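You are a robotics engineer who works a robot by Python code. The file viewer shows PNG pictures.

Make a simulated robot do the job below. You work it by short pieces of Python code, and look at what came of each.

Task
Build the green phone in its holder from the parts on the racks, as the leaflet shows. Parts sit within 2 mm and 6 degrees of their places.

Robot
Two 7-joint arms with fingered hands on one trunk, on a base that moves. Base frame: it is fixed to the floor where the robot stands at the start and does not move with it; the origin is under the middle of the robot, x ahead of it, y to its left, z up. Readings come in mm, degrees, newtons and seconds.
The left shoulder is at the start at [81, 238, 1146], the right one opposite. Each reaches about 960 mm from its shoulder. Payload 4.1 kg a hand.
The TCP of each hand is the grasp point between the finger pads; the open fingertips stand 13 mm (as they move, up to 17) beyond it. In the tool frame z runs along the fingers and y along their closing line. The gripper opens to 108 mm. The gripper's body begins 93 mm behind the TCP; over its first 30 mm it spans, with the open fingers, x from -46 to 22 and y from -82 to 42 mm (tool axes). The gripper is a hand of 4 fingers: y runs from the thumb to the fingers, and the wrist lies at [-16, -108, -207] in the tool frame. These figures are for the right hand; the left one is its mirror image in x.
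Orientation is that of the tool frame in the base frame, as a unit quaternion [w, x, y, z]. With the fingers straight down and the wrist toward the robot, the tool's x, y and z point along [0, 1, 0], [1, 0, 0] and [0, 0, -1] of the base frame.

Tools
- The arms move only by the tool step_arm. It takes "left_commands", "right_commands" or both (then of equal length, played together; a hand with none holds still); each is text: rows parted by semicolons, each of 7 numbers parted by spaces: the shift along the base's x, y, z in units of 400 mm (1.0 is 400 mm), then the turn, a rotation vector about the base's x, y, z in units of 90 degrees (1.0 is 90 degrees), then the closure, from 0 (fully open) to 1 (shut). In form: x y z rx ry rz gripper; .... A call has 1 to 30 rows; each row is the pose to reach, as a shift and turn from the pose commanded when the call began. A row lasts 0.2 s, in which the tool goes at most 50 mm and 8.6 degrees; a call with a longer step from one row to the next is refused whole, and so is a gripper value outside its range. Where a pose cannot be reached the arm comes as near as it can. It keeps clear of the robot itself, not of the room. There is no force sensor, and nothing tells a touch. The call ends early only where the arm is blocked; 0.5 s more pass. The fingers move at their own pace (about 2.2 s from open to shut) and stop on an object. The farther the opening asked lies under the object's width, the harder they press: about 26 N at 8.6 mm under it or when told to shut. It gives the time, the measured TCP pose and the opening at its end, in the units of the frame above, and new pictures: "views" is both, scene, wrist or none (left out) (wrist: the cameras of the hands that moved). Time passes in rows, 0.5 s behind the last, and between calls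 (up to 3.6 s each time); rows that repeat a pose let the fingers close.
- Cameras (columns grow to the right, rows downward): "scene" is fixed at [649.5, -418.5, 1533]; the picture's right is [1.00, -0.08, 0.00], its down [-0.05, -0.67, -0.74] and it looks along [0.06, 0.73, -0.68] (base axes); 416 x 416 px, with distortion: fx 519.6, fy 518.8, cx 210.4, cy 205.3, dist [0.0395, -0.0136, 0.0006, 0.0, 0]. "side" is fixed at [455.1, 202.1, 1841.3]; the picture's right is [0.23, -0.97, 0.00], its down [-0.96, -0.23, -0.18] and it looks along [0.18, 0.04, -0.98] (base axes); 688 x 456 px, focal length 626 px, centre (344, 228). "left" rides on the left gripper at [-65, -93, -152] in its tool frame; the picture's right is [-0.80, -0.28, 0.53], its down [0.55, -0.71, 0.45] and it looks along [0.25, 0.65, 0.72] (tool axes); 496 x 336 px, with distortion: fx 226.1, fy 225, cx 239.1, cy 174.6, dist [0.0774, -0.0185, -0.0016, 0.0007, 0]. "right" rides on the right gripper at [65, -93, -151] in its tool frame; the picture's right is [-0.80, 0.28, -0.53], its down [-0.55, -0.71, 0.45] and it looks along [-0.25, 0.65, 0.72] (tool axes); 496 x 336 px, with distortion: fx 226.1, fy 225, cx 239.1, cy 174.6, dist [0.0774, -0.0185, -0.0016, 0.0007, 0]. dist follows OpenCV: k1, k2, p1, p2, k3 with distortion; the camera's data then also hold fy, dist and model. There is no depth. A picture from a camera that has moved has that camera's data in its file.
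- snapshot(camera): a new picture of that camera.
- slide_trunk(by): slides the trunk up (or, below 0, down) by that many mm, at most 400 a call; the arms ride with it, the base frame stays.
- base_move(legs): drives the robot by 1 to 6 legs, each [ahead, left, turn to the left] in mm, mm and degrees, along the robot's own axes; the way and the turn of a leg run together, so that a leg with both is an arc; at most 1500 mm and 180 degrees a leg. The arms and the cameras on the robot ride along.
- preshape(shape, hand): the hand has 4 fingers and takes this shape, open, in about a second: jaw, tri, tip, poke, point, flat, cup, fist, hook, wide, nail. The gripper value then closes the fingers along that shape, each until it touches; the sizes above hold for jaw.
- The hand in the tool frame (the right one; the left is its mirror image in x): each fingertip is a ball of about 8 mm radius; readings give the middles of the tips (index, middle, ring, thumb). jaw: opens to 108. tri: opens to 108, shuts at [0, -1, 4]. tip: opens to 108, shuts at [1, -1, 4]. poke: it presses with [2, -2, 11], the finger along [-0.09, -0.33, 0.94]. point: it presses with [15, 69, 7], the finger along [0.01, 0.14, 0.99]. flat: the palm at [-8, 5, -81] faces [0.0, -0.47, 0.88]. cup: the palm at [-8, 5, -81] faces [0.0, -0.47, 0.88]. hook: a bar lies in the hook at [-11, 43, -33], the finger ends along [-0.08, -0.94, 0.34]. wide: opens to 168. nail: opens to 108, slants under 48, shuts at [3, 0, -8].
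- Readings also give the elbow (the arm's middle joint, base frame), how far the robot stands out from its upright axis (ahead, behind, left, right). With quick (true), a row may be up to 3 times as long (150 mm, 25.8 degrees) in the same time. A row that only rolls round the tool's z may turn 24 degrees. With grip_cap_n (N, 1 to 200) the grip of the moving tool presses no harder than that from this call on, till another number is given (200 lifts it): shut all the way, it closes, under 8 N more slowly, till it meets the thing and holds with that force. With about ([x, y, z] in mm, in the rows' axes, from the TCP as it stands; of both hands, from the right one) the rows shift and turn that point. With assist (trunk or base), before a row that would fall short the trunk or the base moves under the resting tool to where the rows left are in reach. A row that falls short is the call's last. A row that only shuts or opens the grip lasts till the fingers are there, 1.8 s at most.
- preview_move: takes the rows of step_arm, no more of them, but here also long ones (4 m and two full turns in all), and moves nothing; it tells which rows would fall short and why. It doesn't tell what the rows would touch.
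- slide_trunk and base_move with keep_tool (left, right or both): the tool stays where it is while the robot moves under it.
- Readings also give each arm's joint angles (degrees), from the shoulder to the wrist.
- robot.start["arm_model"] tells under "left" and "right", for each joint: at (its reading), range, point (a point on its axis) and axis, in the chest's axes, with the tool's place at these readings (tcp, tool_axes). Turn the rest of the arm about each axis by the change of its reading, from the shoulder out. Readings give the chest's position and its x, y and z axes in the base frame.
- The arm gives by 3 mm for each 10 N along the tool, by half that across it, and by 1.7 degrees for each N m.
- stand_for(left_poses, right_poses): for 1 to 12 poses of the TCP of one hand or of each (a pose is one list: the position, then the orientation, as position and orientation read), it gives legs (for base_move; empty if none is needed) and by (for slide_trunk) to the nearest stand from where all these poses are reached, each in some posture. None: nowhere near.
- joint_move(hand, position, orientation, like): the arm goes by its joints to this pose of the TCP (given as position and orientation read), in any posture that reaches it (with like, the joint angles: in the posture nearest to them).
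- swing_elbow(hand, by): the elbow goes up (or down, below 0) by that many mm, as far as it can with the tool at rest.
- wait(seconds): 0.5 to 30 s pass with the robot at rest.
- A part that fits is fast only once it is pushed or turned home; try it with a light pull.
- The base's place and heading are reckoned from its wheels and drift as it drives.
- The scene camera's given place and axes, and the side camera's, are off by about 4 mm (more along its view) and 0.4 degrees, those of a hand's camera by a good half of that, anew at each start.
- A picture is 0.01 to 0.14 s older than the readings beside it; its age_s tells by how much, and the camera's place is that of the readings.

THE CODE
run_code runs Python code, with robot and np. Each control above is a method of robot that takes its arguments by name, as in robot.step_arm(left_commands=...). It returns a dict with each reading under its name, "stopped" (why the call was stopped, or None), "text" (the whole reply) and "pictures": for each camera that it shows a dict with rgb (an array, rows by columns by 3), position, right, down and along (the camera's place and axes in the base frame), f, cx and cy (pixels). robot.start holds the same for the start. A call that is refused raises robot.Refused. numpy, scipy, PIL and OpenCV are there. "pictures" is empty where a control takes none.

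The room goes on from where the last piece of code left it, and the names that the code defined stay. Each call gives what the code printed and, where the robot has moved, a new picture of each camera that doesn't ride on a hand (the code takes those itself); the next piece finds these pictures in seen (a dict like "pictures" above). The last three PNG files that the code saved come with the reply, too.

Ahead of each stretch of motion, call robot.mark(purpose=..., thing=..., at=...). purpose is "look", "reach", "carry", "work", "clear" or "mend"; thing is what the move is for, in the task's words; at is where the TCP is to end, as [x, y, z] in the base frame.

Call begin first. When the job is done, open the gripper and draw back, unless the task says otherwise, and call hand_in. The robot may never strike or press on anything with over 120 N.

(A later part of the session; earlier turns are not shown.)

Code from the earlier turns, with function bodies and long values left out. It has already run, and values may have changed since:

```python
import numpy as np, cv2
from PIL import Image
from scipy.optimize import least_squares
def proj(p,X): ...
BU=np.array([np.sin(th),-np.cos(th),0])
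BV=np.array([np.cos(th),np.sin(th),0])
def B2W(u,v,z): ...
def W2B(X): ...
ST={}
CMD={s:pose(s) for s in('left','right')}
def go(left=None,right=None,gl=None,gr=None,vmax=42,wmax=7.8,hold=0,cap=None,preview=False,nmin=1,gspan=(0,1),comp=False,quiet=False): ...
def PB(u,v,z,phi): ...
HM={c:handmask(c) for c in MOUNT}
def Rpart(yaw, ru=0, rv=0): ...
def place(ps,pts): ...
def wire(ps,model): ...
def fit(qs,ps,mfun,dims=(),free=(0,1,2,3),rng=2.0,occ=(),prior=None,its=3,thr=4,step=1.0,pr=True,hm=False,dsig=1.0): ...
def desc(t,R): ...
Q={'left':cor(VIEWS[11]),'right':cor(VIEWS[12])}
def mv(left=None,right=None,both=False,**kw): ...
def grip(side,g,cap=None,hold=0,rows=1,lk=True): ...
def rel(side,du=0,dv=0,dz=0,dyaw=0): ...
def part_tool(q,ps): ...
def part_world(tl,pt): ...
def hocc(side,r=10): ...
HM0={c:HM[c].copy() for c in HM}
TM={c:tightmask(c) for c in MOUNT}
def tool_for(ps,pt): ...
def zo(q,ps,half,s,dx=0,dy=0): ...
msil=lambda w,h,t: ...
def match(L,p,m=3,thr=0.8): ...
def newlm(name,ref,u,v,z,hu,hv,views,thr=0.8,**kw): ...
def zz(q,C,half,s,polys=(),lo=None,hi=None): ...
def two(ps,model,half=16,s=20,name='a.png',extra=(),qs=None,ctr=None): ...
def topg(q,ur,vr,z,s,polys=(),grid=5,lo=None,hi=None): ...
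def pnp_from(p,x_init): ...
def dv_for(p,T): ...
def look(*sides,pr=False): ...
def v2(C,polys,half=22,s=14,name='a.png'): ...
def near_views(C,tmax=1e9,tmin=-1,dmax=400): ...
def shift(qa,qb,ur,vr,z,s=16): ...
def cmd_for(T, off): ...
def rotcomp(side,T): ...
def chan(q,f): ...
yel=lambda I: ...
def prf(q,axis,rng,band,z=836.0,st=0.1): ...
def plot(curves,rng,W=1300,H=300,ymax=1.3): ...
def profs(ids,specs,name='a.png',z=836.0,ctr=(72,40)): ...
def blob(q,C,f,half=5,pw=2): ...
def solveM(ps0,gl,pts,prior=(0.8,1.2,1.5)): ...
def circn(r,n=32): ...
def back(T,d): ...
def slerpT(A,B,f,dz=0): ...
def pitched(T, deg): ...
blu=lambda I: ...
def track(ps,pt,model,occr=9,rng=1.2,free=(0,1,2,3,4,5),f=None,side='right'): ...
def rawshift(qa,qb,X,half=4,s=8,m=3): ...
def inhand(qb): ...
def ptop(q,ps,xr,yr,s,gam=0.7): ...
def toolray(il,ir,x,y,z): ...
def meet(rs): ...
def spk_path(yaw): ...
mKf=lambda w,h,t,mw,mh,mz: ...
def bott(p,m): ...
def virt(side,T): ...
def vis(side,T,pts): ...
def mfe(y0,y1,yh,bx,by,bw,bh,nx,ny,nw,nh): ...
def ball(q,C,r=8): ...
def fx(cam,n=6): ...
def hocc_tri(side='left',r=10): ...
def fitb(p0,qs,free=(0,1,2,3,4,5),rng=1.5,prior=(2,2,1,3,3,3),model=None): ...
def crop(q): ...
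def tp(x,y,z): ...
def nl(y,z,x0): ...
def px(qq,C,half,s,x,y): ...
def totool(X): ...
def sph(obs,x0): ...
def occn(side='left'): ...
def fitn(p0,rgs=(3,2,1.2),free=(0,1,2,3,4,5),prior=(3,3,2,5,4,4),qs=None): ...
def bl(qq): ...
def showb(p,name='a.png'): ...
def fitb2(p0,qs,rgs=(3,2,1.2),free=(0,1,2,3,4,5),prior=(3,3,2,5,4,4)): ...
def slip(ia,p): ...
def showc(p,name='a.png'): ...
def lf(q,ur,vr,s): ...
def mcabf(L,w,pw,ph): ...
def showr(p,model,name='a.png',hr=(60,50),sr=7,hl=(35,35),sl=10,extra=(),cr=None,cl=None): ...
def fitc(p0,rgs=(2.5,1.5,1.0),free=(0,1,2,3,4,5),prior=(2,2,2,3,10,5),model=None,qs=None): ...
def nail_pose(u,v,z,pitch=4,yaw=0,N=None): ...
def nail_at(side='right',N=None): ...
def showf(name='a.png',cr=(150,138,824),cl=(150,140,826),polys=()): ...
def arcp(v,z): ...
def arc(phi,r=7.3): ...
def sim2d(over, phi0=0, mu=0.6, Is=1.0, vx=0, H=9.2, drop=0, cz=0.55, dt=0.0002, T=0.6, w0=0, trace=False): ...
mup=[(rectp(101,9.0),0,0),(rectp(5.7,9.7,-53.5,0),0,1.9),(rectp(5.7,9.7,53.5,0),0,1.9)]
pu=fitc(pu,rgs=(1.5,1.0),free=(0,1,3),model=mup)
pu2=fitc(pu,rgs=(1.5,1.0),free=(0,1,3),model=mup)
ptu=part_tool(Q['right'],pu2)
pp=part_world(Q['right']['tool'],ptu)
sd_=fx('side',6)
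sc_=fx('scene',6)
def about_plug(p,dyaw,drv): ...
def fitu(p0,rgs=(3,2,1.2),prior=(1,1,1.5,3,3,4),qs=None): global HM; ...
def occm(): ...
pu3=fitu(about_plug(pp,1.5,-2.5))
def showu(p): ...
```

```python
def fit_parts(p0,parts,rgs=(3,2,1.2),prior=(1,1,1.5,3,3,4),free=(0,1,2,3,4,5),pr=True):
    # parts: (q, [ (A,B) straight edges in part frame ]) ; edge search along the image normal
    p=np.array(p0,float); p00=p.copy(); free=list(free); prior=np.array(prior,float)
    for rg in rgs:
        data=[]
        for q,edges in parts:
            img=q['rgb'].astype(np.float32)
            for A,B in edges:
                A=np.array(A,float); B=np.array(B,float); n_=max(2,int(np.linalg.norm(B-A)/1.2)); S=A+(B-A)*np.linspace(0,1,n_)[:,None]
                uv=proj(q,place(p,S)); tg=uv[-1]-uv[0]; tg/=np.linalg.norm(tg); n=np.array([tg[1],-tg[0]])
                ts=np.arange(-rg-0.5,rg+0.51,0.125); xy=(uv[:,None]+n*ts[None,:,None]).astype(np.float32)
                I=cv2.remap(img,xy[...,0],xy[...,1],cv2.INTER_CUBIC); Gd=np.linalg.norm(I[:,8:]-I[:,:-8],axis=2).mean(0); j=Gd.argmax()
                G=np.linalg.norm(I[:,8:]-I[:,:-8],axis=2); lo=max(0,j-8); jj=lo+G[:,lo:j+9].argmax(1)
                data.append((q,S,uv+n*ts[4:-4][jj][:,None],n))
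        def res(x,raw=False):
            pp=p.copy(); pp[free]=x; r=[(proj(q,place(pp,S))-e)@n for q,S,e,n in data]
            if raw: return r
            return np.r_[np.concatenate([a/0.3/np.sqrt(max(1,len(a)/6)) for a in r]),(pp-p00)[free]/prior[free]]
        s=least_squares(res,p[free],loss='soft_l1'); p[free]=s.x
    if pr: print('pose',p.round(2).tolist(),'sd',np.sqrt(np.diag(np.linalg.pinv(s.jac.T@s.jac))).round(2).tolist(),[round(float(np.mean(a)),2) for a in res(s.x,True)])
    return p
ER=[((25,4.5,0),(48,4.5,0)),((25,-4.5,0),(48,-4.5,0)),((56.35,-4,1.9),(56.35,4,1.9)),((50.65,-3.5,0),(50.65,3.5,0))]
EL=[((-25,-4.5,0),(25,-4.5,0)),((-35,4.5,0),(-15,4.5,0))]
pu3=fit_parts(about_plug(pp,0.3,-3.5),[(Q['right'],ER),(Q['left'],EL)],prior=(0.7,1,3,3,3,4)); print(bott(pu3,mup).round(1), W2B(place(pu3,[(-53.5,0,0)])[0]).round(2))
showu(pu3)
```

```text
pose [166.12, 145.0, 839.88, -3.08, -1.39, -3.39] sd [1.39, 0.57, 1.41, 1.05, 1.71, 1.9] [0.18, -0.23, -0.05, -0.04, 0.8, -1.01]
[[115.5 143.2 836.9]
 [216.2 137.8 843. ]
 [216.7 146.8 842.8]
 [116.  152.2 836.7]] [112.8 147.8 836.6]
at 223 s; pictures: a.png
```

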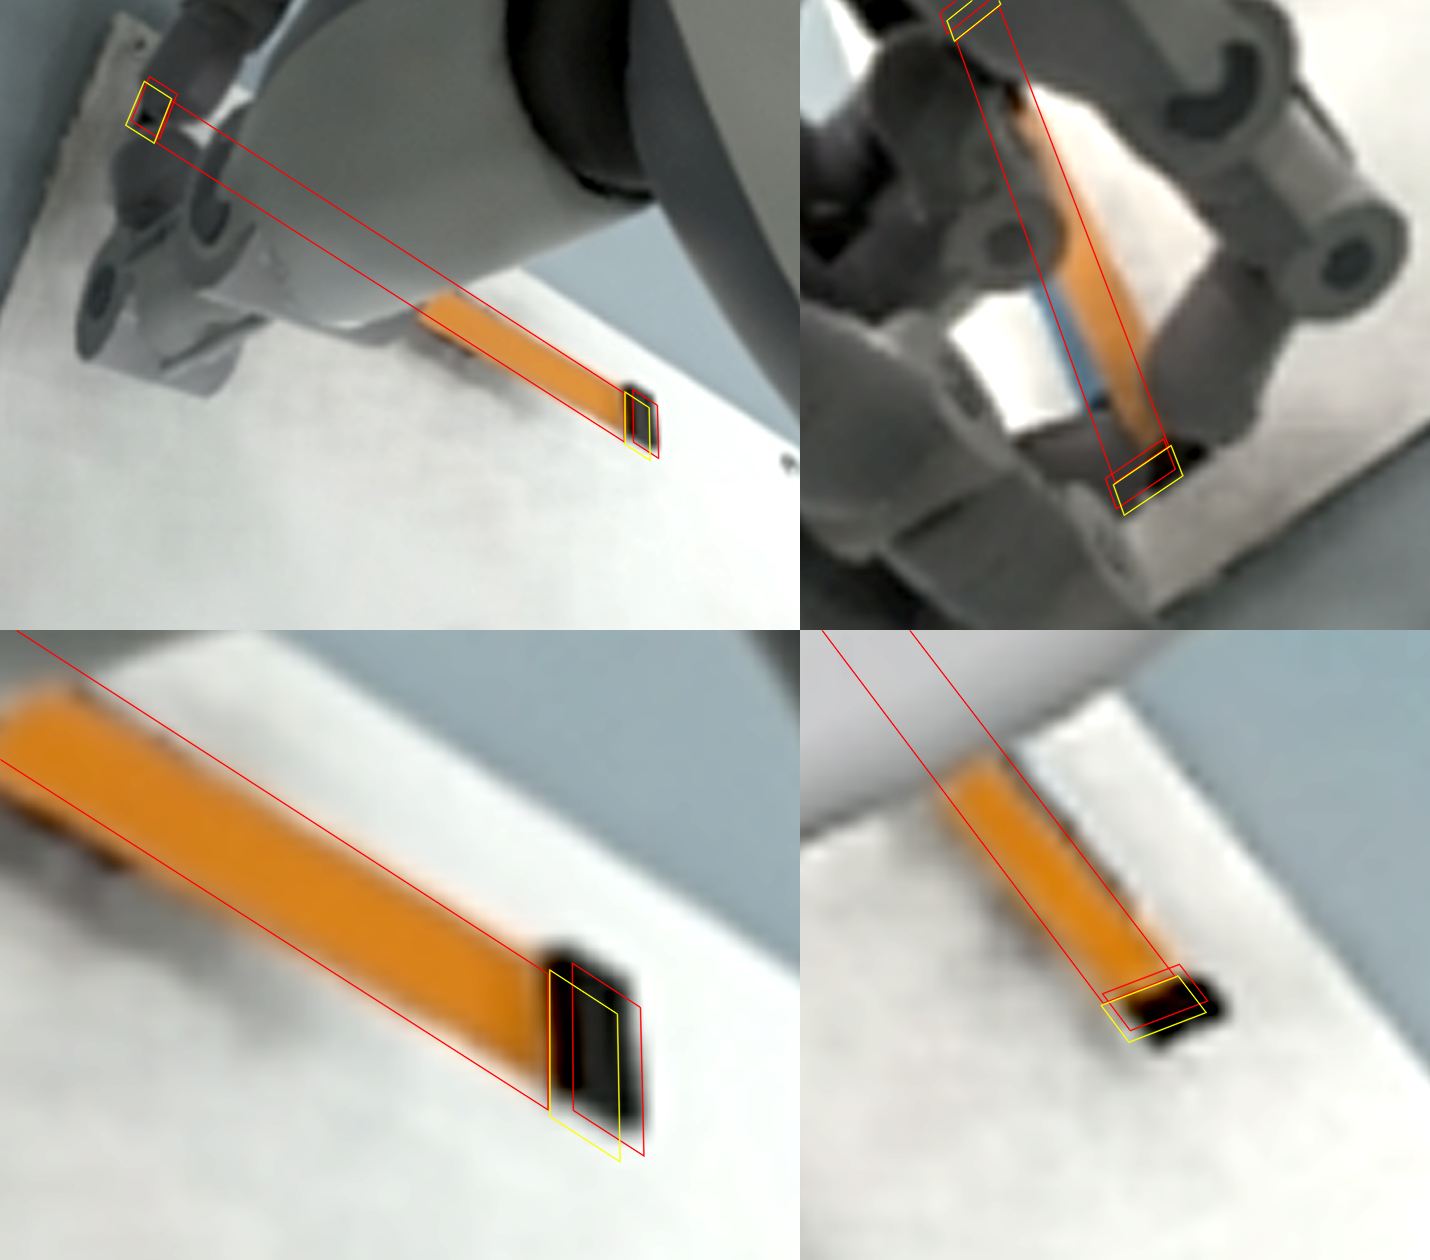

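```python
qr=Q['right']; ql=Q['left']
o=proj(qr,B2W(212,148,835))[0]-[28.6,22.5]; P=lambda x,y:o+np.array([x,y-630])/14
o2=proj(ql,B2W(150,144,832))[0]-35; PL=lambda x,y:o2+np.array([x-800,y])/9
def fit_plug(p0,items,c=None):
    c=place(p0,[(-53.5,0,0)])[0] if c is None else c
    def mk(x):
        p=np.r_[0,0,0,x[:3]]; p[:3]=W2B(c+x[3]*BU+x[4]*BV+[0,0,x[5]]+Rpart(*p[3:6])@[53.5,0,0]); return p
    def res(x):
        p=mk(x); r=[]
        for q,A,uv in items:
            A=np.atleast_2d(A); e=proj(q,place(p,A))
            if len(A)==1: r+=list((e[0]-uv)/0.4)
            else: d=e[1]-e[0]; d/=np.linalg.norm(d); r.append(((np.array(uv)-e[0])@[d[1],-d[0]])/0.3)
        return np.r_[r,x[3:]/0.4,(x[1]-p0[4])/4]
    s=least_squares(res,np.r_[p0[3:6],0,0,0]); p=mk(s.x); print(p.round(2).tolist(),s.fun.round(1).tolist()); return p
NE=[(-50,-4.5,0),(50,-4.5,0)]; FE=[(-50,4.5,0),(50,4.5,0)]
items=[(qr,(56.35,4.85,1.9),P(634,980)),(qr,(56.35,-4.85,1.9),P(646,1130)),(qr,(50.65,4.85,1.9),P(568,943)),(qr,NE,P(200,897)),(qr,NE,P(480,1058)),(qr,FE,P(250,780)),(qr,FE,P(500,922)),(ql,NE,PL(1080,180)),(ql,NE,PL(1135,310)),(ql,FE,PL(1065,295)),(ql,FE,PL(1100,375))]
pu3=fit_plug(pp,items); print(bott(pu3,mup).round(1)); showu(pu3)
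```

```text
[168.78, 144.54, 837.43, 0.87, 1.58, -3.61] [0.7, 0.1, -0.6, 0.2, 0.5, -0.0, 0.3, -1.1, 1.2, 0.9, -2.8, 0.8, -1.0, 0.0, -0.7, -0.9, -0.1, 0.4]
[[118.5 139.3 834.1]
 [219.2 140.8 840.5]
 [219.1 149.8 840.7]
 [118.3 148.3 834.3]]
at 223 s; pictures: a.png
```

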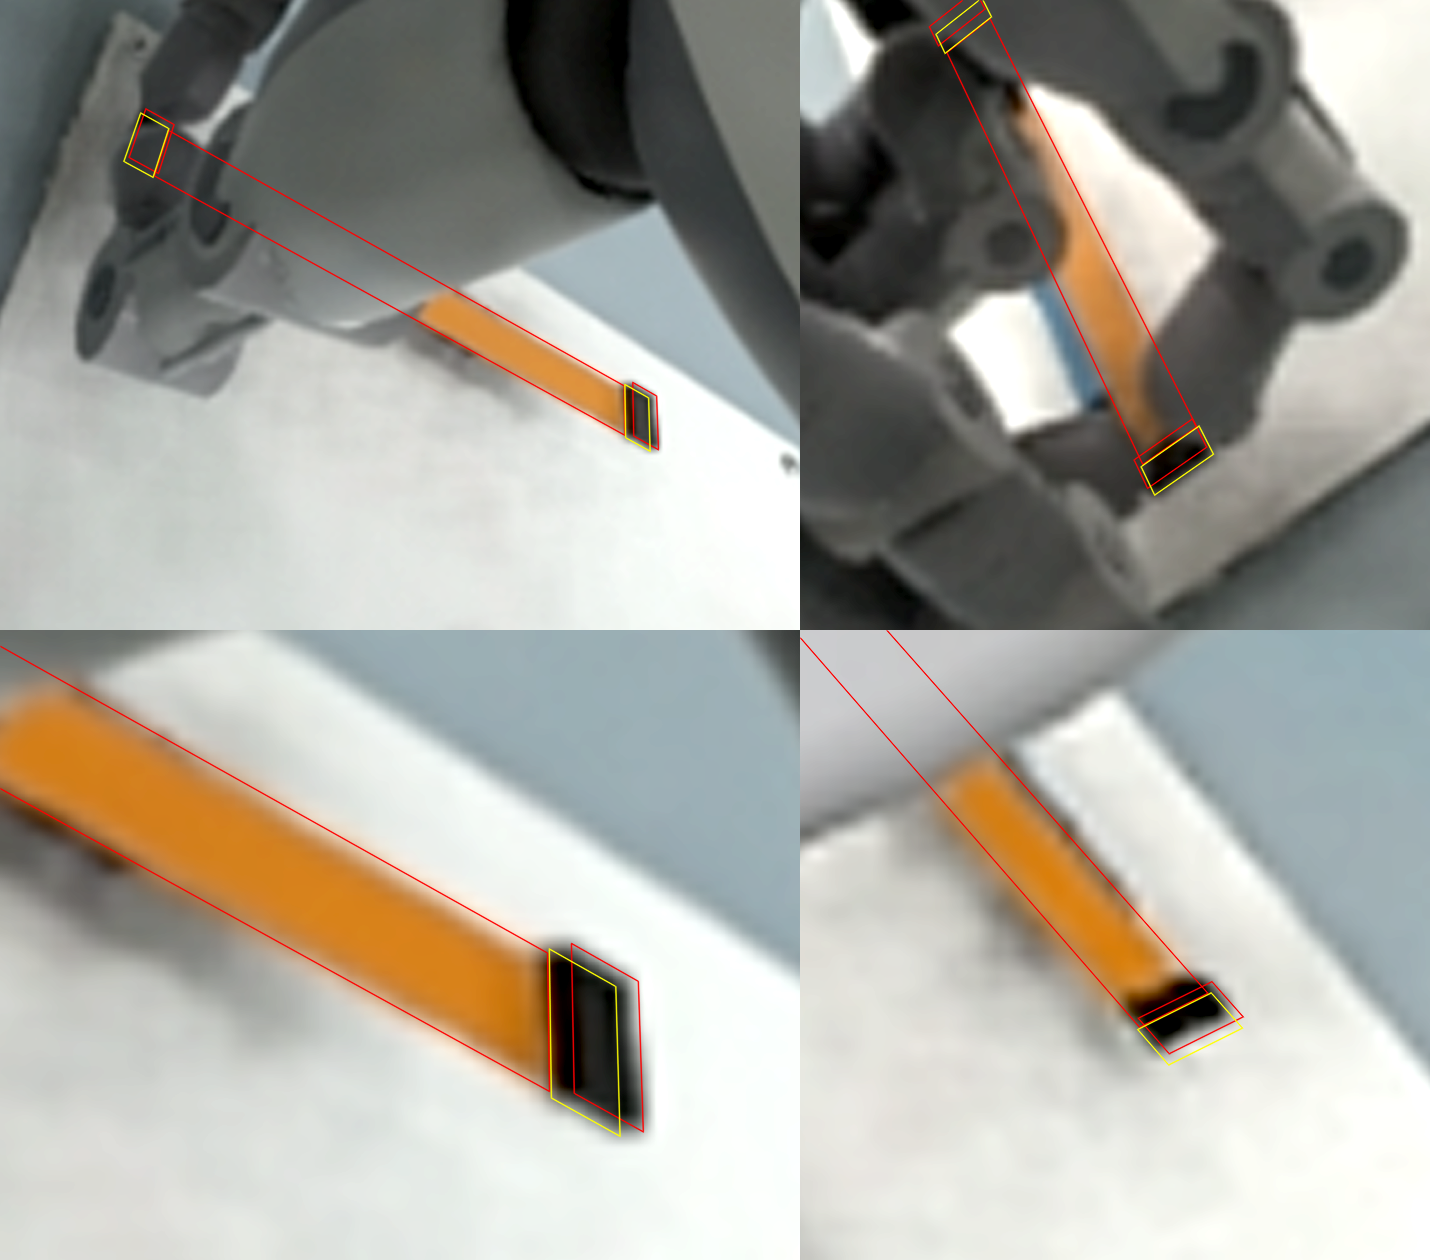

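```python
ptu=part_tool(Q['right'],pu3)
TG=np.array([169.0,148.1,832.6,0,3,0]); G=tool_for(TG,ptu); print(desc(*G))
off=np.array([-3.7,-2.6,-1.4])
W=[rotcomp('right',cmd_for(w,off)) for w in((G[0]+[0,0,2],G[1]),G)]
r=mv(right=W,comp=False,vmax=3,wmax=1.5,both=True)
pp=part_world(Q['right']['tool'],ptu); print('pred',pp.round(2))
showu(pp)
```

```text
[117.36, 145.35, 836.56] yaw -1.10 tilt 3.99 3.71
#255 left [13.31, 157.95, 872.64] yaw -89.55 tilt 0.17 -0.12 | true-cmd [-3.19, -2.55, 0.14] open 71.0 [-9.0, 42.7, 4.9] [5.1, -43.5, 2.4] [n 36 med 0.07 sd 0.29 ph [0.4, 0.18, 0.22]]
#256 right [117.45, 146.42, 836.89] yaw -1.02 tilt 4.29 3.46 | true-cmd [-3.61, -1.53, -1.06] open 0.0 [3.3, 9.7, -6.8] [1.4, -9.4, -8.1] [n 14 med 0.05 sd 0.28 ph [0.4, -0.15, 0.05]]
pred [169.1 149.2 833.2   0.1   3.3  -0.2]
at 225 s; pictures: scene, side, a.png
```

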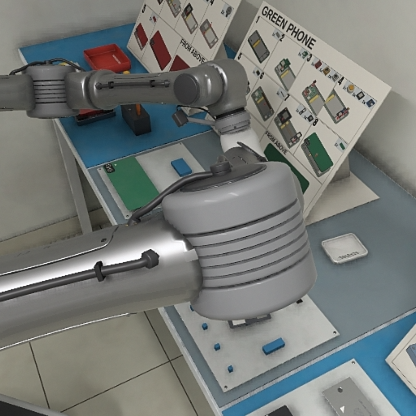

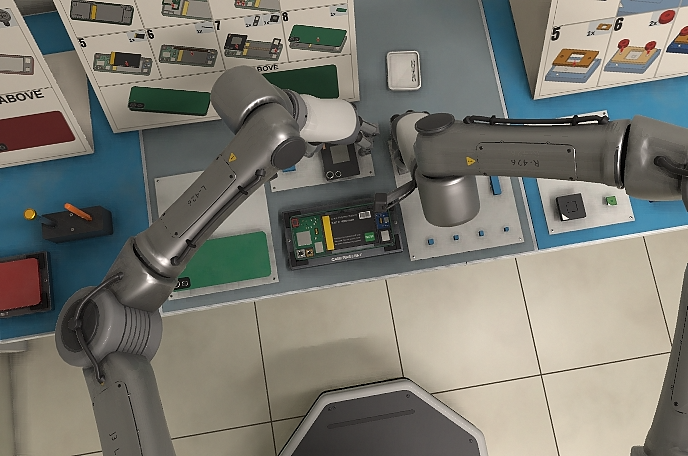

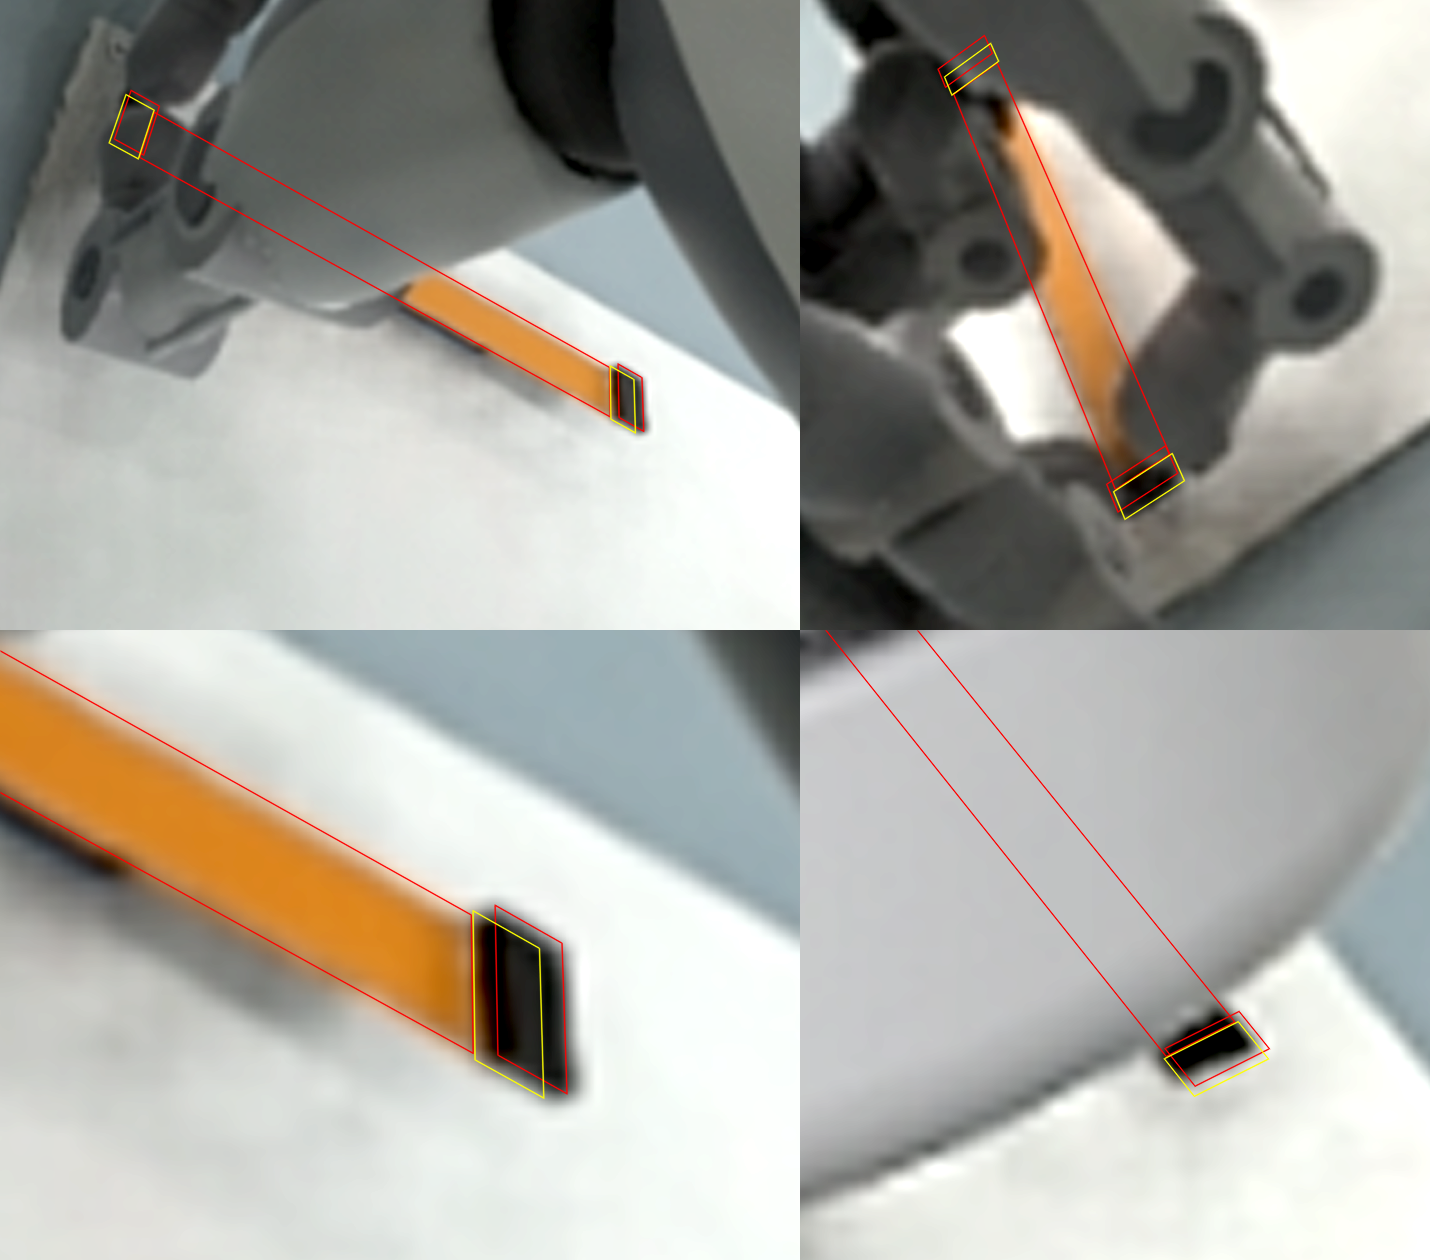

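```python
def edge_items(q,p,edges,rg=1.2):
    img=q['rgb'].astype(np.float32); out=[]
    for A,B in edges:
        A=np.array(A,float); B=np.array(B,float); n_=max(3,int(np.linalg.norm(B-A)/0.8)); S=A+(B-A)*np.linspace(0,1,n_)[:,None]
        uv=proj(q,place(p,S)); tg=uv[-1]-uv[0]; tg/=np.linalg.norm(tg); n=np.array([tg[1],-tg[0]])
        ts=np.arange(-rg-0.5,rg+0.51,0.0625); xy=(uv[:,None]+n*ts[None,:,None]).astype(np.float32)
        I=cv2.remap(img,xy[...,0],xy[...,1],cv2.INTER_CUBIC).mean(0); Gd=np.linalg.norm(I[16:]-I[:-16],axis=1); j=Gd.argmax(); m=len(S)//2
        if 0<j<len(Gd)-1: out.append((q,[S[m]-(B-A)*0.05,S[m]+(B-A)*0.05],uv[m]+n*ts[8:-8][j]))
    return out
ER=[((25,4.5,0),(36,4.5,0)),((37,4.5,0),(48,4.5,0)),((34,-4.5,0),(48,-4.5,0)),((56.35,-4,1.9),(56.35,4,1.9)),((50.65,-3.5,0),(50.65,3.5,0)),((52,-4.85,1),(55,-4.85,1)),((52,4.85,1.9),(55,4.85,1.9))]
EL=[((-25,-4.5,0),(-5,-4.5,0)),((-5,-4.5,0),(25,-4.5,0)),((-38,4.5,0),(-20,4.5,0))]
def trk(pp):
    c=place(pp,[(-53.5,0,0)])[0]; p=pp
    for it in range(2): p=fit_plug(p,edge_items(Q['right'],p,ER,1.5)+edge_items(Q['left'],p,EL,1.5),c)
    return p
pu4=trk(pp); print(bott(pu4,mup).round(1))
# the same edges when the cable lay against the stand, and the stand's face, for a common scale
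profs([245,247],[('v',(134,160),(142,158))],'a.png',z=822.3,ctr=(150,145))
```

```text
[169.07, 148.92, 833.42, -0.4, 2.0, -0.51] [-0.6, -0.6, 0.4, -0.3, 0.4, -0.1, 0.9, 0.1, -0.6, 0.8, -0.1, 0.3, 0.0, -0.3]
[169.06, 148.9, 833.45, -0.43, 1.93, -0.54] [-0.4, -0.6, 0.5, -0.3, 0.3, -0.4, 0.9, 0.0, -0.6, 0.8, -0.1, 0.3, 0.1, -0.0]
[[118.5 144.8 832.8]
 [219.5 144.  833.8]
 [219.6 153.  834.1]
 [118.6 153.8 833.1]]
at 225 s; pictures: a.png
```

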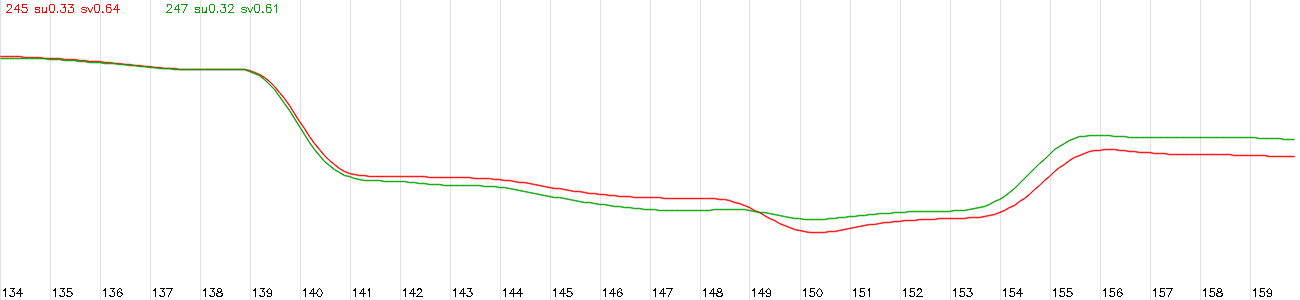

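```python
ptu=part_tool(Q['right'],pu4)
r=mv(right=[rel('right',dv=-0.8,dz=-0.5)],comp=False,vmax=3,both=True)
pp=part_world(Q['right']['tool'],ptu); print('pred',pp.round(2))
pu5=trk(pp); print(bott(pu5,mup).round(1))
```

```text
#257 left [13.35, 158.01, 872.56] yaw -89.55 tilt 0.17 -0.13 | true-cmd [-3.15, -2.49, 0.06] open 71.0 [-9.0, 42.7, 4.9] [5.1, -43.5, 2.4] [n 36 med 0.07 sd 0.29 ph [0.4, 0.2, 0.23]]
#258 right [118.7, 145.95, 836.25] yaw -0.97 tilt 4.24 3.53 | true-cmd [-2.36, -1.21, -1.21] open 0.0 [3.3, 9.7, -6.8] [1.4, -9.4, -8.1] [n 14 med 0.06 sd 0.28 ph [0.4, -0.15, 0.05]]
pred [170.3 148.5 832.7  -0.4   1.9  -0.5]
[170.28, 148.48, 832.76, -0.7, 2.32, -0.41] [-0.6, -0.6, 0.2, -0.2, 0.2, -0.1, 0.9, -0.2, -0.7, 1.8, -0.1, 0.8, 0.2, 0.1]
[170.3, 148.49, 832.75, -0.73, 2.18, -0.39] [-0.6, -0.5, 0.1, -0.2, 0.2, 0.1, 0.7, -0.1, -0.6, 1.8, -0.0, 0.9, 0.2, -0.0]
[[119.7 144.6 832.3]
 [220.7 143.3 832.9]
 [220.9 152.3 833.2]
 [119.9 153.6 832.6]]
at 225 s; pictures: scene, side
```

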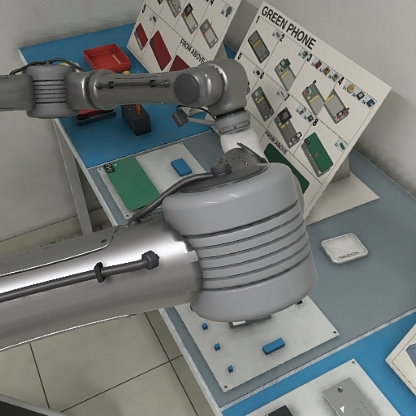

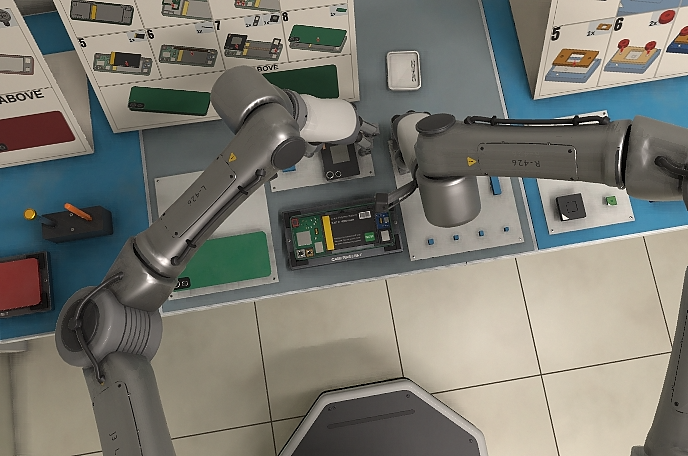

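```python
r=grip('right',0.8)
sd_=fx('side',6); sc_=fx('scene',6)
Image.fromarray(np.vstack([np.hstack([zz(Q['right'],B2W(175,144,830),(80,63),5),zz(Q['left'],B2W(150,144,832),(35,35),9)]),np.hstack([zz(Q['right'],B2W(212,144,828),(28.6,22.5),14)[:630,:800],zz(sc_,B2W(205,144,828),(21,21),15)])])).save('a.png')
```

```text
#259 left [13.33, 157.95, 872.65] yaw -89.53 tilt 0.16 -0.12 | true-cmd [-3.17, -2.55, 0.15] open 71.0 [-9.0, 42.7, 4.9] [5.1, -43.5, 2.4] [n 39 med 0.06 sd 0.25 ph [0.4, 0.2, 0.23]]
#260 right [119.05, 145.6, 836.27] yaw -0.98 tilt 4.22 3.53 | true-cmd [-2.01, -1.55, -1.18] open 22.6 [3.0, 18.8, -6.6] [0.1, -19.2, -9.6] [n 14 med 0.06 sd 0.28 ph [0.4, -0.15, 0.05]]
at 227 s; pictures: scene, side, a.png
```

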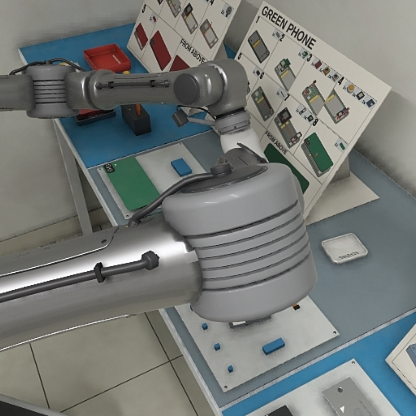

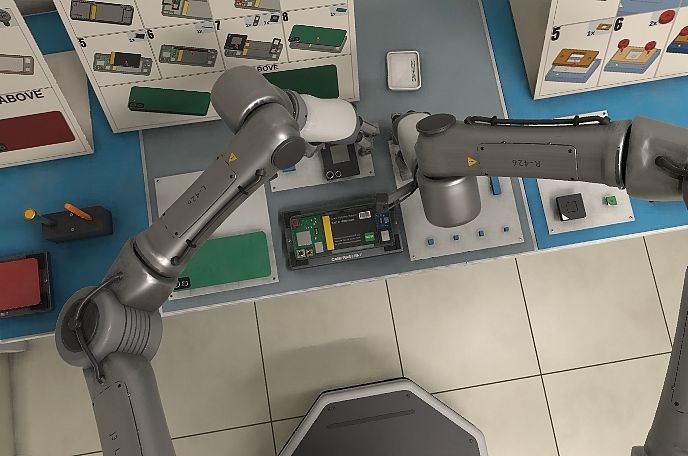

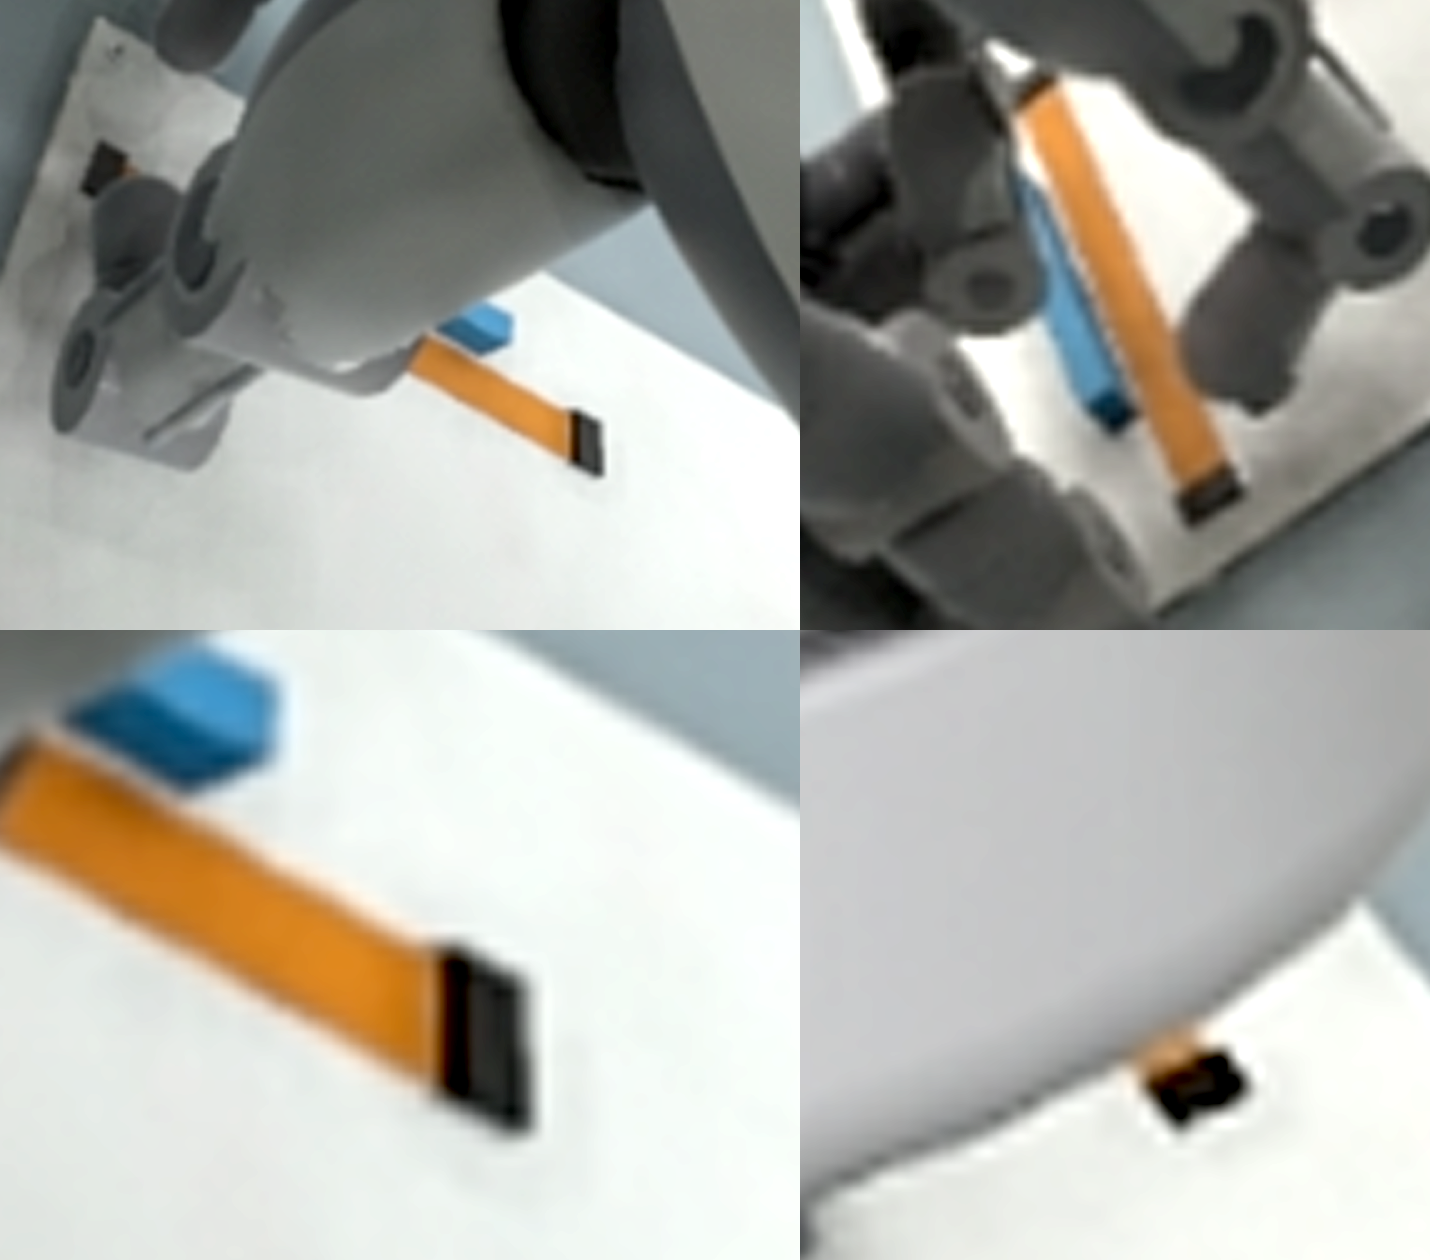

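```python
def fitlying(p0,model,qs=None,free=(0,1,3)):
    global HM
    HM=TM
    try:
        for rg in(3,2,1.2): p0,_=fit(qs or [Q['right'],Q['left']],p0,lambda:model,free=free,rng=rg,hm=True,occ=hocc('right',10)+hocc_tri()+occm(),prior=(3,3,1,3,3,3),pr=(rg==1.2))
    finally: HM=HM0
    return p0
pu=fitlying(np.array([170.3,143,822.4,0,0,0]),mup)
Image.fromarray(np.vstack([topg(Q['right'],(95,240),(120,168),822.3,9,grid=10),topg(Q['left'],(95,240),(120,168),822.3,9,grid=10)])).save('b.png')
print(ST['right_joint angles'],ST['left_joint angles'])
for side in('left','right'): print([j['range'] for j in robot.start['arm_model'][side]['joints']] if 'joints' in robot.start['arm_model'][side] else robot.start['arm_model'][side].keys())
G=pitched(PB(224,141,826,0),2.5)
for th,pos in((90,(200,60,925)),(70,(200,80,900)),(55,(200,95,885))):
    H=pitched(PB(*pos,0),th)
    print(th); go(right=[(G[0]+[0,0,12],G[1]),G,(G[0]+[0,0,25],G[1]),H],preview=True)
    HL=pitched(PB(pos[0]-75,pos[1],pos[2]+8,0),th-90)
    go(left=[slerpT(CMD['left'],HL,0.5,20),HL],preview=True)
```

```text
pose [170.51, 144.79, 822.4, 0.26, 0.0, 0.0] dims [] sd [0.08, 0.06, 0.1] | n,med px [(260, 20, 0.14), (259, 159, 0.27)]
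[99.6, 45.4, -110.2, 99.4, -128.9, 49.1, -79.2] [62.2, 29.1, -45.0, 86.4, 84.7, -75.1, -32.2]
dict_keys(['at', 'range', 'point', 'axis', 'slides', 'tcp', 'tool_axes'])
dict_keys(['at', 'range', 'point', 'axis', 'slides', 'tcp', 'tool_axes'])
90
22 rows every row is in reach
right fingertips at the last pose, as now bent (base frame): [[732.0, 74.0, 944.0], [763.0, 39.0, 921.0], [782.0, 40.0, 917.0], [735.0, 73.0, 906.0]]
26 rows left hand would fall short: row 15, 16, 17, 18, 19, 20, 21, 22, 23, 24, 25, 26 (row 15: the arm would meet the other arm; short by 3.0 mm and 4.0 degrees; the last pose is in reach with the trunk moved by 200.0 mm; with assist the robot looks for a place from which the rows are in reach)
left fingertips at the last pose, as now bent (base frame): [[690.0, 193.0, 927.0], [674.0, 184.0, 928.0], [681.0, 131.0, 992.0], [716.0, 109.0, 929.0]]
70
16 rows every row is in reach
right fingertips at the last pose, as now bent (base frame): [[748.0, 90.0, 920.0], [725.0, 44.0, 914.0], [733.0, 26.0, 913.0], [740.0, 77.0, 885.0]]
18 rows left hand would fall short: row 11, 12, 13, 14, 15, 16, 17, 18 (row 11: the arm would meet the other arm; short by 9.0 mm and 8.0 degrees; the last pose is in reach with the trunk moved by -250.0 mm; with assist the robot looks for a place from which the rows are in reach)
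left fingertips at the last pose, as now bent (base frame): [[751.0, 182.0, 888.0], [737.0, 194.0, 889.0], [707.0, 185.0, 966.0], [689.0, 129.0, 919.0]]
55
22 rows right hand would fall short: row 16, 17, 18, 19, 20, 21, 22 (row 16: the arm would meet the other arm; short by 3.0 mm and 7.0 degrees; the last pose is in reach with the trunk moved by -350.0 mm; with assist the robot looks for a place from which the rows are in reach)
right fingertips at the last pose, as now bent (base frame): [[765.0, 90.0, 904.0], [752.0, 140.0, 911.0], [735.0, 148.0, 913.0], [763.0, 113.0, 874.0]]
8 rows left hand would fall short: row 5, 6, 7, 8 (row 5: the arm would meet the other arm; short by 9.0 mm and 3.0 degrees; the last pose is in reach with the trunk moved by -300.0 mm; with assist the robot looks for a place from which the rows are in reach)
left fingertips at the last pose, as now bent (base frame): [[725.0, 131.0, 864.0], [743.0, 131.0, 864.0], [761.0, 137.0, 946.0], [738.0, 201.0, 914.0]]
at 227 s; pictures: scene, side, b.png
```

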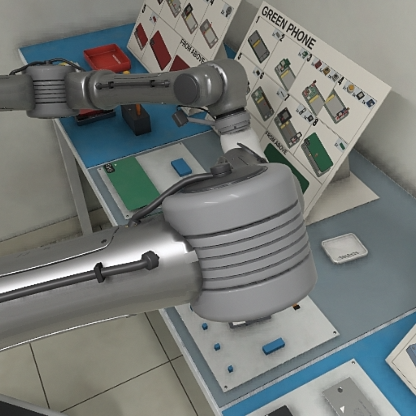

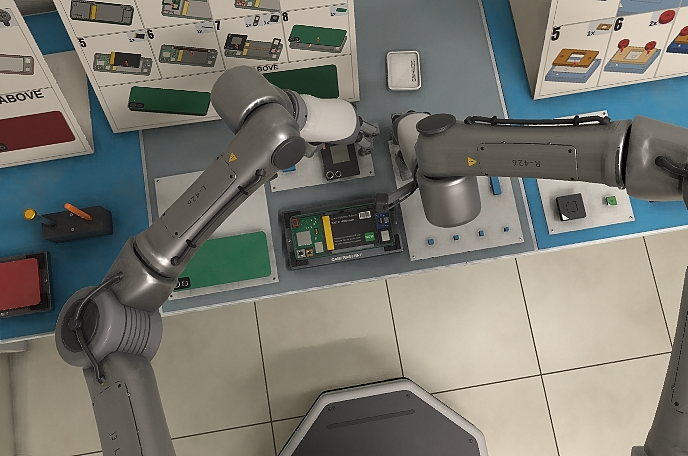

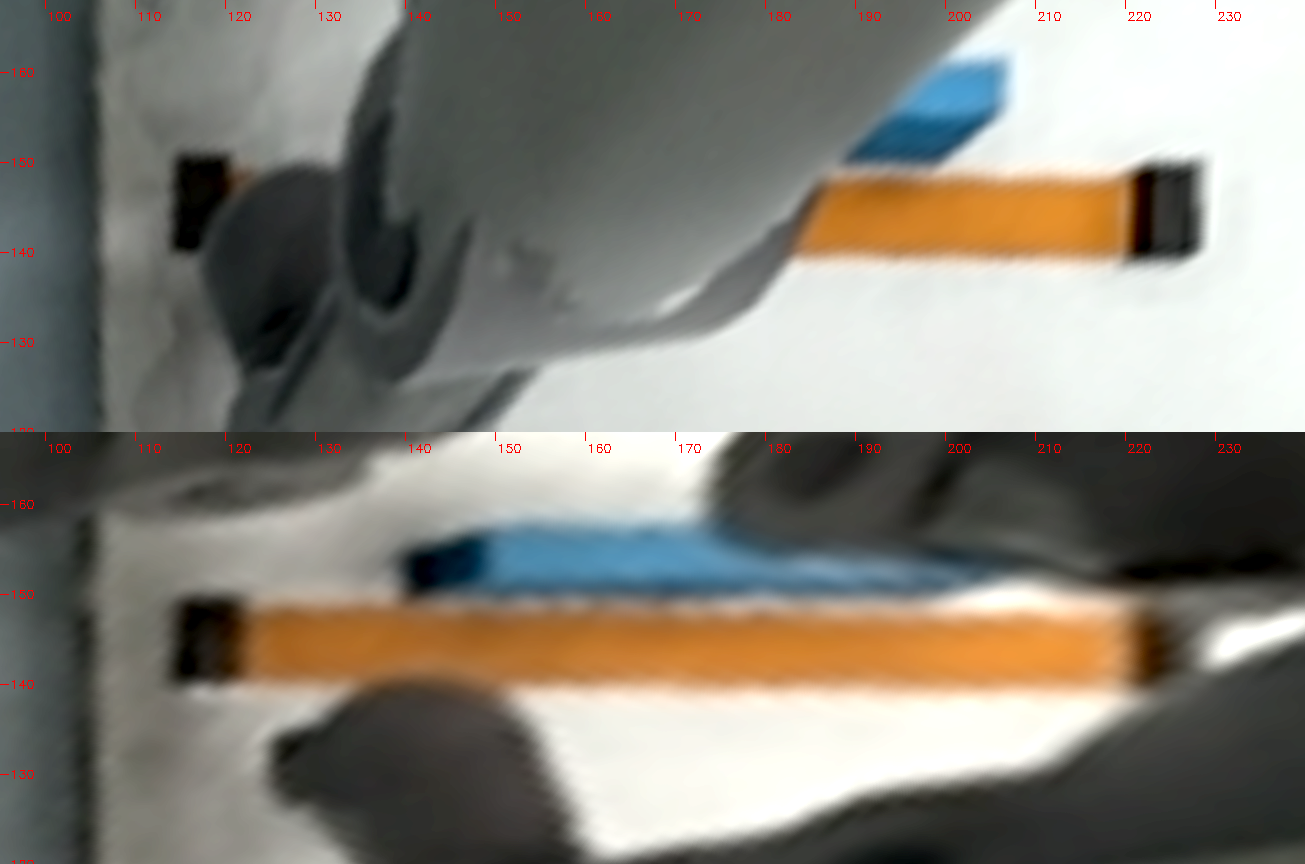

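```python
print(BU,BV,np.degrees(np.arctan2(BV[1],BV[0])),th)
import types
used=set()
for n,f in list(globals().items()):
    if isinstance(f,types.FunctionType) and f.__globals__ is globals():
        def names(c):
            s=set(c.co_names)
            for k in c.co_consts:
                if isinstance(k,types.CodeType): s|=names(k)
            return s
        for k in names(f.__code__):
            if k in globals() and not isinstance(globals()[k],(types.FunctionType,types.ModuleType)) and len(k)<=4: used.add((k,n))
d={}
for k,n in used: d.setdefault(k,[]).append(n)
print({k:v[:6] for k,v in sorted(d.items())})
```

```text
[ 0.4 -0.9  0. ] [0.9 0.4 0. ] 23.0 55
{'A': ['spk_path'], 'AM': ['ik', 'fk'], 'BASE': ['cor', 'ba2', 'ba'], 'BIAS': ['pnp_from', 'pnp', 'resid', 'ba2'], 'BO': ['B2W', 'W2B', 'lnpts', 'top', 'curve', 'prof'], 'BU': ['rel', 'fit_plug', 'shift', 'show', 'cmd_for', 'part_world'], 'BV': ['shift', 'show', 'W2B', 'cmd_for', 'part_world', 'B2W'], 'C0': ['arcp'], 'CA': ['ik'], 'CAL': ['cor', 'ba2', 'ba', 'virt'], 'CMD': ['look', 'rel', 'rotcomp', 'show', 'plan', 'go'], 'COL': ['plot'], 'CP': ['ik'], 'DV': ['pnp', 'cor', 'look', 'ba2', 'ba', 'pnp_from'], 'EL': ['trk'], 'ER': ['trk'], 'FE': ['inhand'], 'GR': ['grip', 'go'], 'HM': ['fitu', 'fith', 'measln', '_patch0', 'patch', 'fit'], 'HM0': ['fith', 'vis', 'near_views', 'fitu', 'fitlying'], 'LM': ['viewres', 'addlm', 'resid', 'matchall', 'pnp', 'newlm'], 'LN': ['resid', 'pnp', 'addln', 'ba2', 'viewres', 'pnp_from'], 'LO': ['addlm', 'lf'], 'LOG': ['offof', 'go'], 'LU': ['lf', 'addlm'], 'LV': ['addlm', 'lf'], 'L_': ['solveM'], 'N0': ['arcp'], 'NT': ['nail_pose', 'showf', 'nail_at'], 'PH': ['viewres', 'pnp_from', 'pnp'], 'PHc': ['pnp_from', 'pnp'], 'PK': ['showc'], 'Q': ['occn', 'hocc', 'showf', 'rotcomp',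 'hocc_tri', 'slip'], 'R': ['totool', 'tp'], 'R_': ['solveM'], 'Rot': ['Rpart', 'rel', 'slerpT', 'ik', 'show', 'dv_for'], 'SP': ['pnp_from', 'pnp', 'ba2'], 'SR': ['pnp', 'ba2', 'pnp_from'], 'ST': ['go', 'upd', 'look', 'show', 'occm', 'view'], 'T': ['tipsW', 'desc', 'place', 'sim2d', 'toolof', 'pnp_from'], 'TM': ['fitu', 'fith', 'fitlying'], 'YAW': ['measln', 'ba2', 'pnp_from', 'resid', 'pnp'], 'c_': ['measln', 'plot', 'ray', 'fit'], 'dr_': ['redpics'], 'mbf': ['fitb2', 'showc', 'showb', 'bl', 'fitn', 'fitb'], 'mcab': ['fitc'], 'mup': ['fitu', 'showu'], 'o': ['P'], 'o2': ['PL'], 'pB': ['inhand'], 'pq2': ['bl'], 'pr_': ['redpics'], 'q0': ['inhand'], 'r_': ['ik', 'fit_parts', 'dv_for', 'manual', 'ba', 'part_world'], 't': ['totool', 'tp'], 'th': ['yaw_of', 'Ryaw'], 'x': ['ik', 'solveM', 'dv_for', 'manual', 'fit_parts', 'fit']}
at 227 s; pictures: none, as the robot has not moved
```

```python
BENCH_HEADING=float(np.arctan2(BV[1],BV[0])); th=BENCH_HEADING
def Ryaw(phi):
    ps=np.radians(phi)+BENCH_HEADING
    return np.array([[-np.sin(ps),np.cos(ps),0],[np.cos(ps),np.sin(ps),0],[0,0,-1.]]).T
print(desc(*Q['right']['tool']),desc(*Q['left']['tool']))
print(robot.start['arm_model']['right']['range'])
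G=pitched(PB(224,141,826,0),2.5)
for ang,pos,sep in((90,(200,60,925),75),(75,(200,70,905),75),(60,(200,80,890),75)):
    H=pitched(PB(*pos,0),ang); HL=pitched(PB(pos[0]-sep,pos[1],pos[2]+8,0),ang-90)
    print(ang)
    go(right=[(G[0]+[0,0,25],G[1]),H],preview=True)
    try: go(right=[(G[0]+[0,0,25],G[1]),H,H],left=[slerpT(CMD['left'],(HL[0]-60*BU,HL[1]),0.6,30),(HL[0]-60*BU+[0,0,30],HL[1]),HL],preview=True)
    except Exception as e: print(e)
```

```text
[119.05, 145.6, 836.27] yaw -0.98 tilt 4.22 3.53 [13.33, 157.95, 872.65] yaw -89.53 tilt 0.16 -0.12
[[-66.0, 170.0], [-23.0, 147.0], [-147.0, 147.0], [2.0, 144.0], [-164.0, 164.0], [-115.0, 115.0], [-172.0, 172.0]]
90
17 rows right hand would fall short: row 8, 9, 10, 11, 12, 13, 14, 15, 16, 17 (row 8: joint 5 at its end (1 is at the shoulder); short by 10.0 mm and 8.0 degrees; another posture of the arm reaches the last pose; with assist the robot looks for a place from which the rows are in reach)
right fingertips at the last pose, as now bent (base frame): [[724.0, 80.0, 944.0], [687.0, 52.0, 921.0], [686.0, 33.0, 917.0], [723.0, 78.0, 906.0]]
17 rows right hand would fall short: row 8, 9, 10, 11, 12, 13, 14, 15, 16, 17 (row 8: joint 5 at its end (1 is at the shoulder); short by 11.0 mm and 8.0 degrees; another posture of the arm reaches the last pose; with assist the robot looks for a place from which the rows are in reach)
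left fingertips at the last pose, as now bent (base frame): [[744.0, 159.0, 927.0], [737.0, 175.0, 928.0], [683.0, 172.0, 992.0], [660.0, 138.0, 929.0]]
right fingertips at the last pose, as now bent (base frame): [[724.0, 80.0, 944.0], [687.0, 52.0, 921.0], [686.0, 33.0, 917.0], [723.0, 78.0, 906.0]]
75
15 rows right hand would fall short: row 8, 9, 10, 11, 12, 13, 14, 15 (row 8: joint 5 at its end (1 is at the shoulder); short by 11.0 mm and 9.0 degrees; another posture of the arm reaches the last pose; with assist the robot looks for a place from which the rows are in reach)
right fingertips at the last pose, as now bent (base frame): [[738.0, 86.0, 925.0], [697.0, 56.0, 914.0], [696.0, 37.0, 913.0], [728.0, 80.0, 889.0]]
16 rows right hand would fall short: row 8, 9, 10, 11, 12, 13, 14, 15, 16 (row 8: joint 5 at its end (1 is at the shoulder); short by 7.0 mm and 5.0 degrees; another posture of the arm reaches the last pose; with assist the robot looks for a place from which the rows are in reach)
left fingertips at the last pose, as now bent (base frame): [[751.0, 161.0, 896.0], [744.0, 178.0, 897.0], [707.0, 182.0, 972.0], [669.0, 142.0, 920.0]]
right fingertips at the last pose, as now bent (base frame): [[738.0, 86.0, 925.0], [697.0, 56.0, 914.0], [696.0, 37.0, 913.0], [728.0, 80.0, 889.0]]
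60
13 rows right hand would fall short: row 8, 9, 10, 11, 12, 13 (row 8: joint 5 at its end (1 is at the shoulder); short by 11.0 mm and 9.0 degrees; another posture of the arm reaches the last pose; with assist the robot looks for a place from which the rows are in reach)
right fingertips at the last pose, as now bent (base frame): [[752.0, 92.0, 910.0], [710.0, 61.0, 912.0], [708.0, 42.0, 913.0], [734.0, 82.0, 878.0]]
17 rows right hand would fall short: row 10, 11, 12, 13, 14, 15, 16, 17 (row 10: joint 5 at its end (1 is at the shoulder); short by 7.0 mm and 5.0 degrees; another posture of the arm reaches the last pose; with assist the robot looks for a place from which the rows are in reach)
left fingertips at the last pose, as now bent (base frame): [[755.0, 163.0, 872.0], [749.0, 180.0, 872.0], [730.0, 192.0, 953.0], [682.0, 147.0, 916.0]]
right fingertips at the last pose, as now bent (base frame): [[752.0, 92.0, 910.0], [710.0, 61.0, 912.0], [708.0, 42.0, 913.0], [734.0, 82.0, 878.0]]
at 227 s; pictures: scene, side
```

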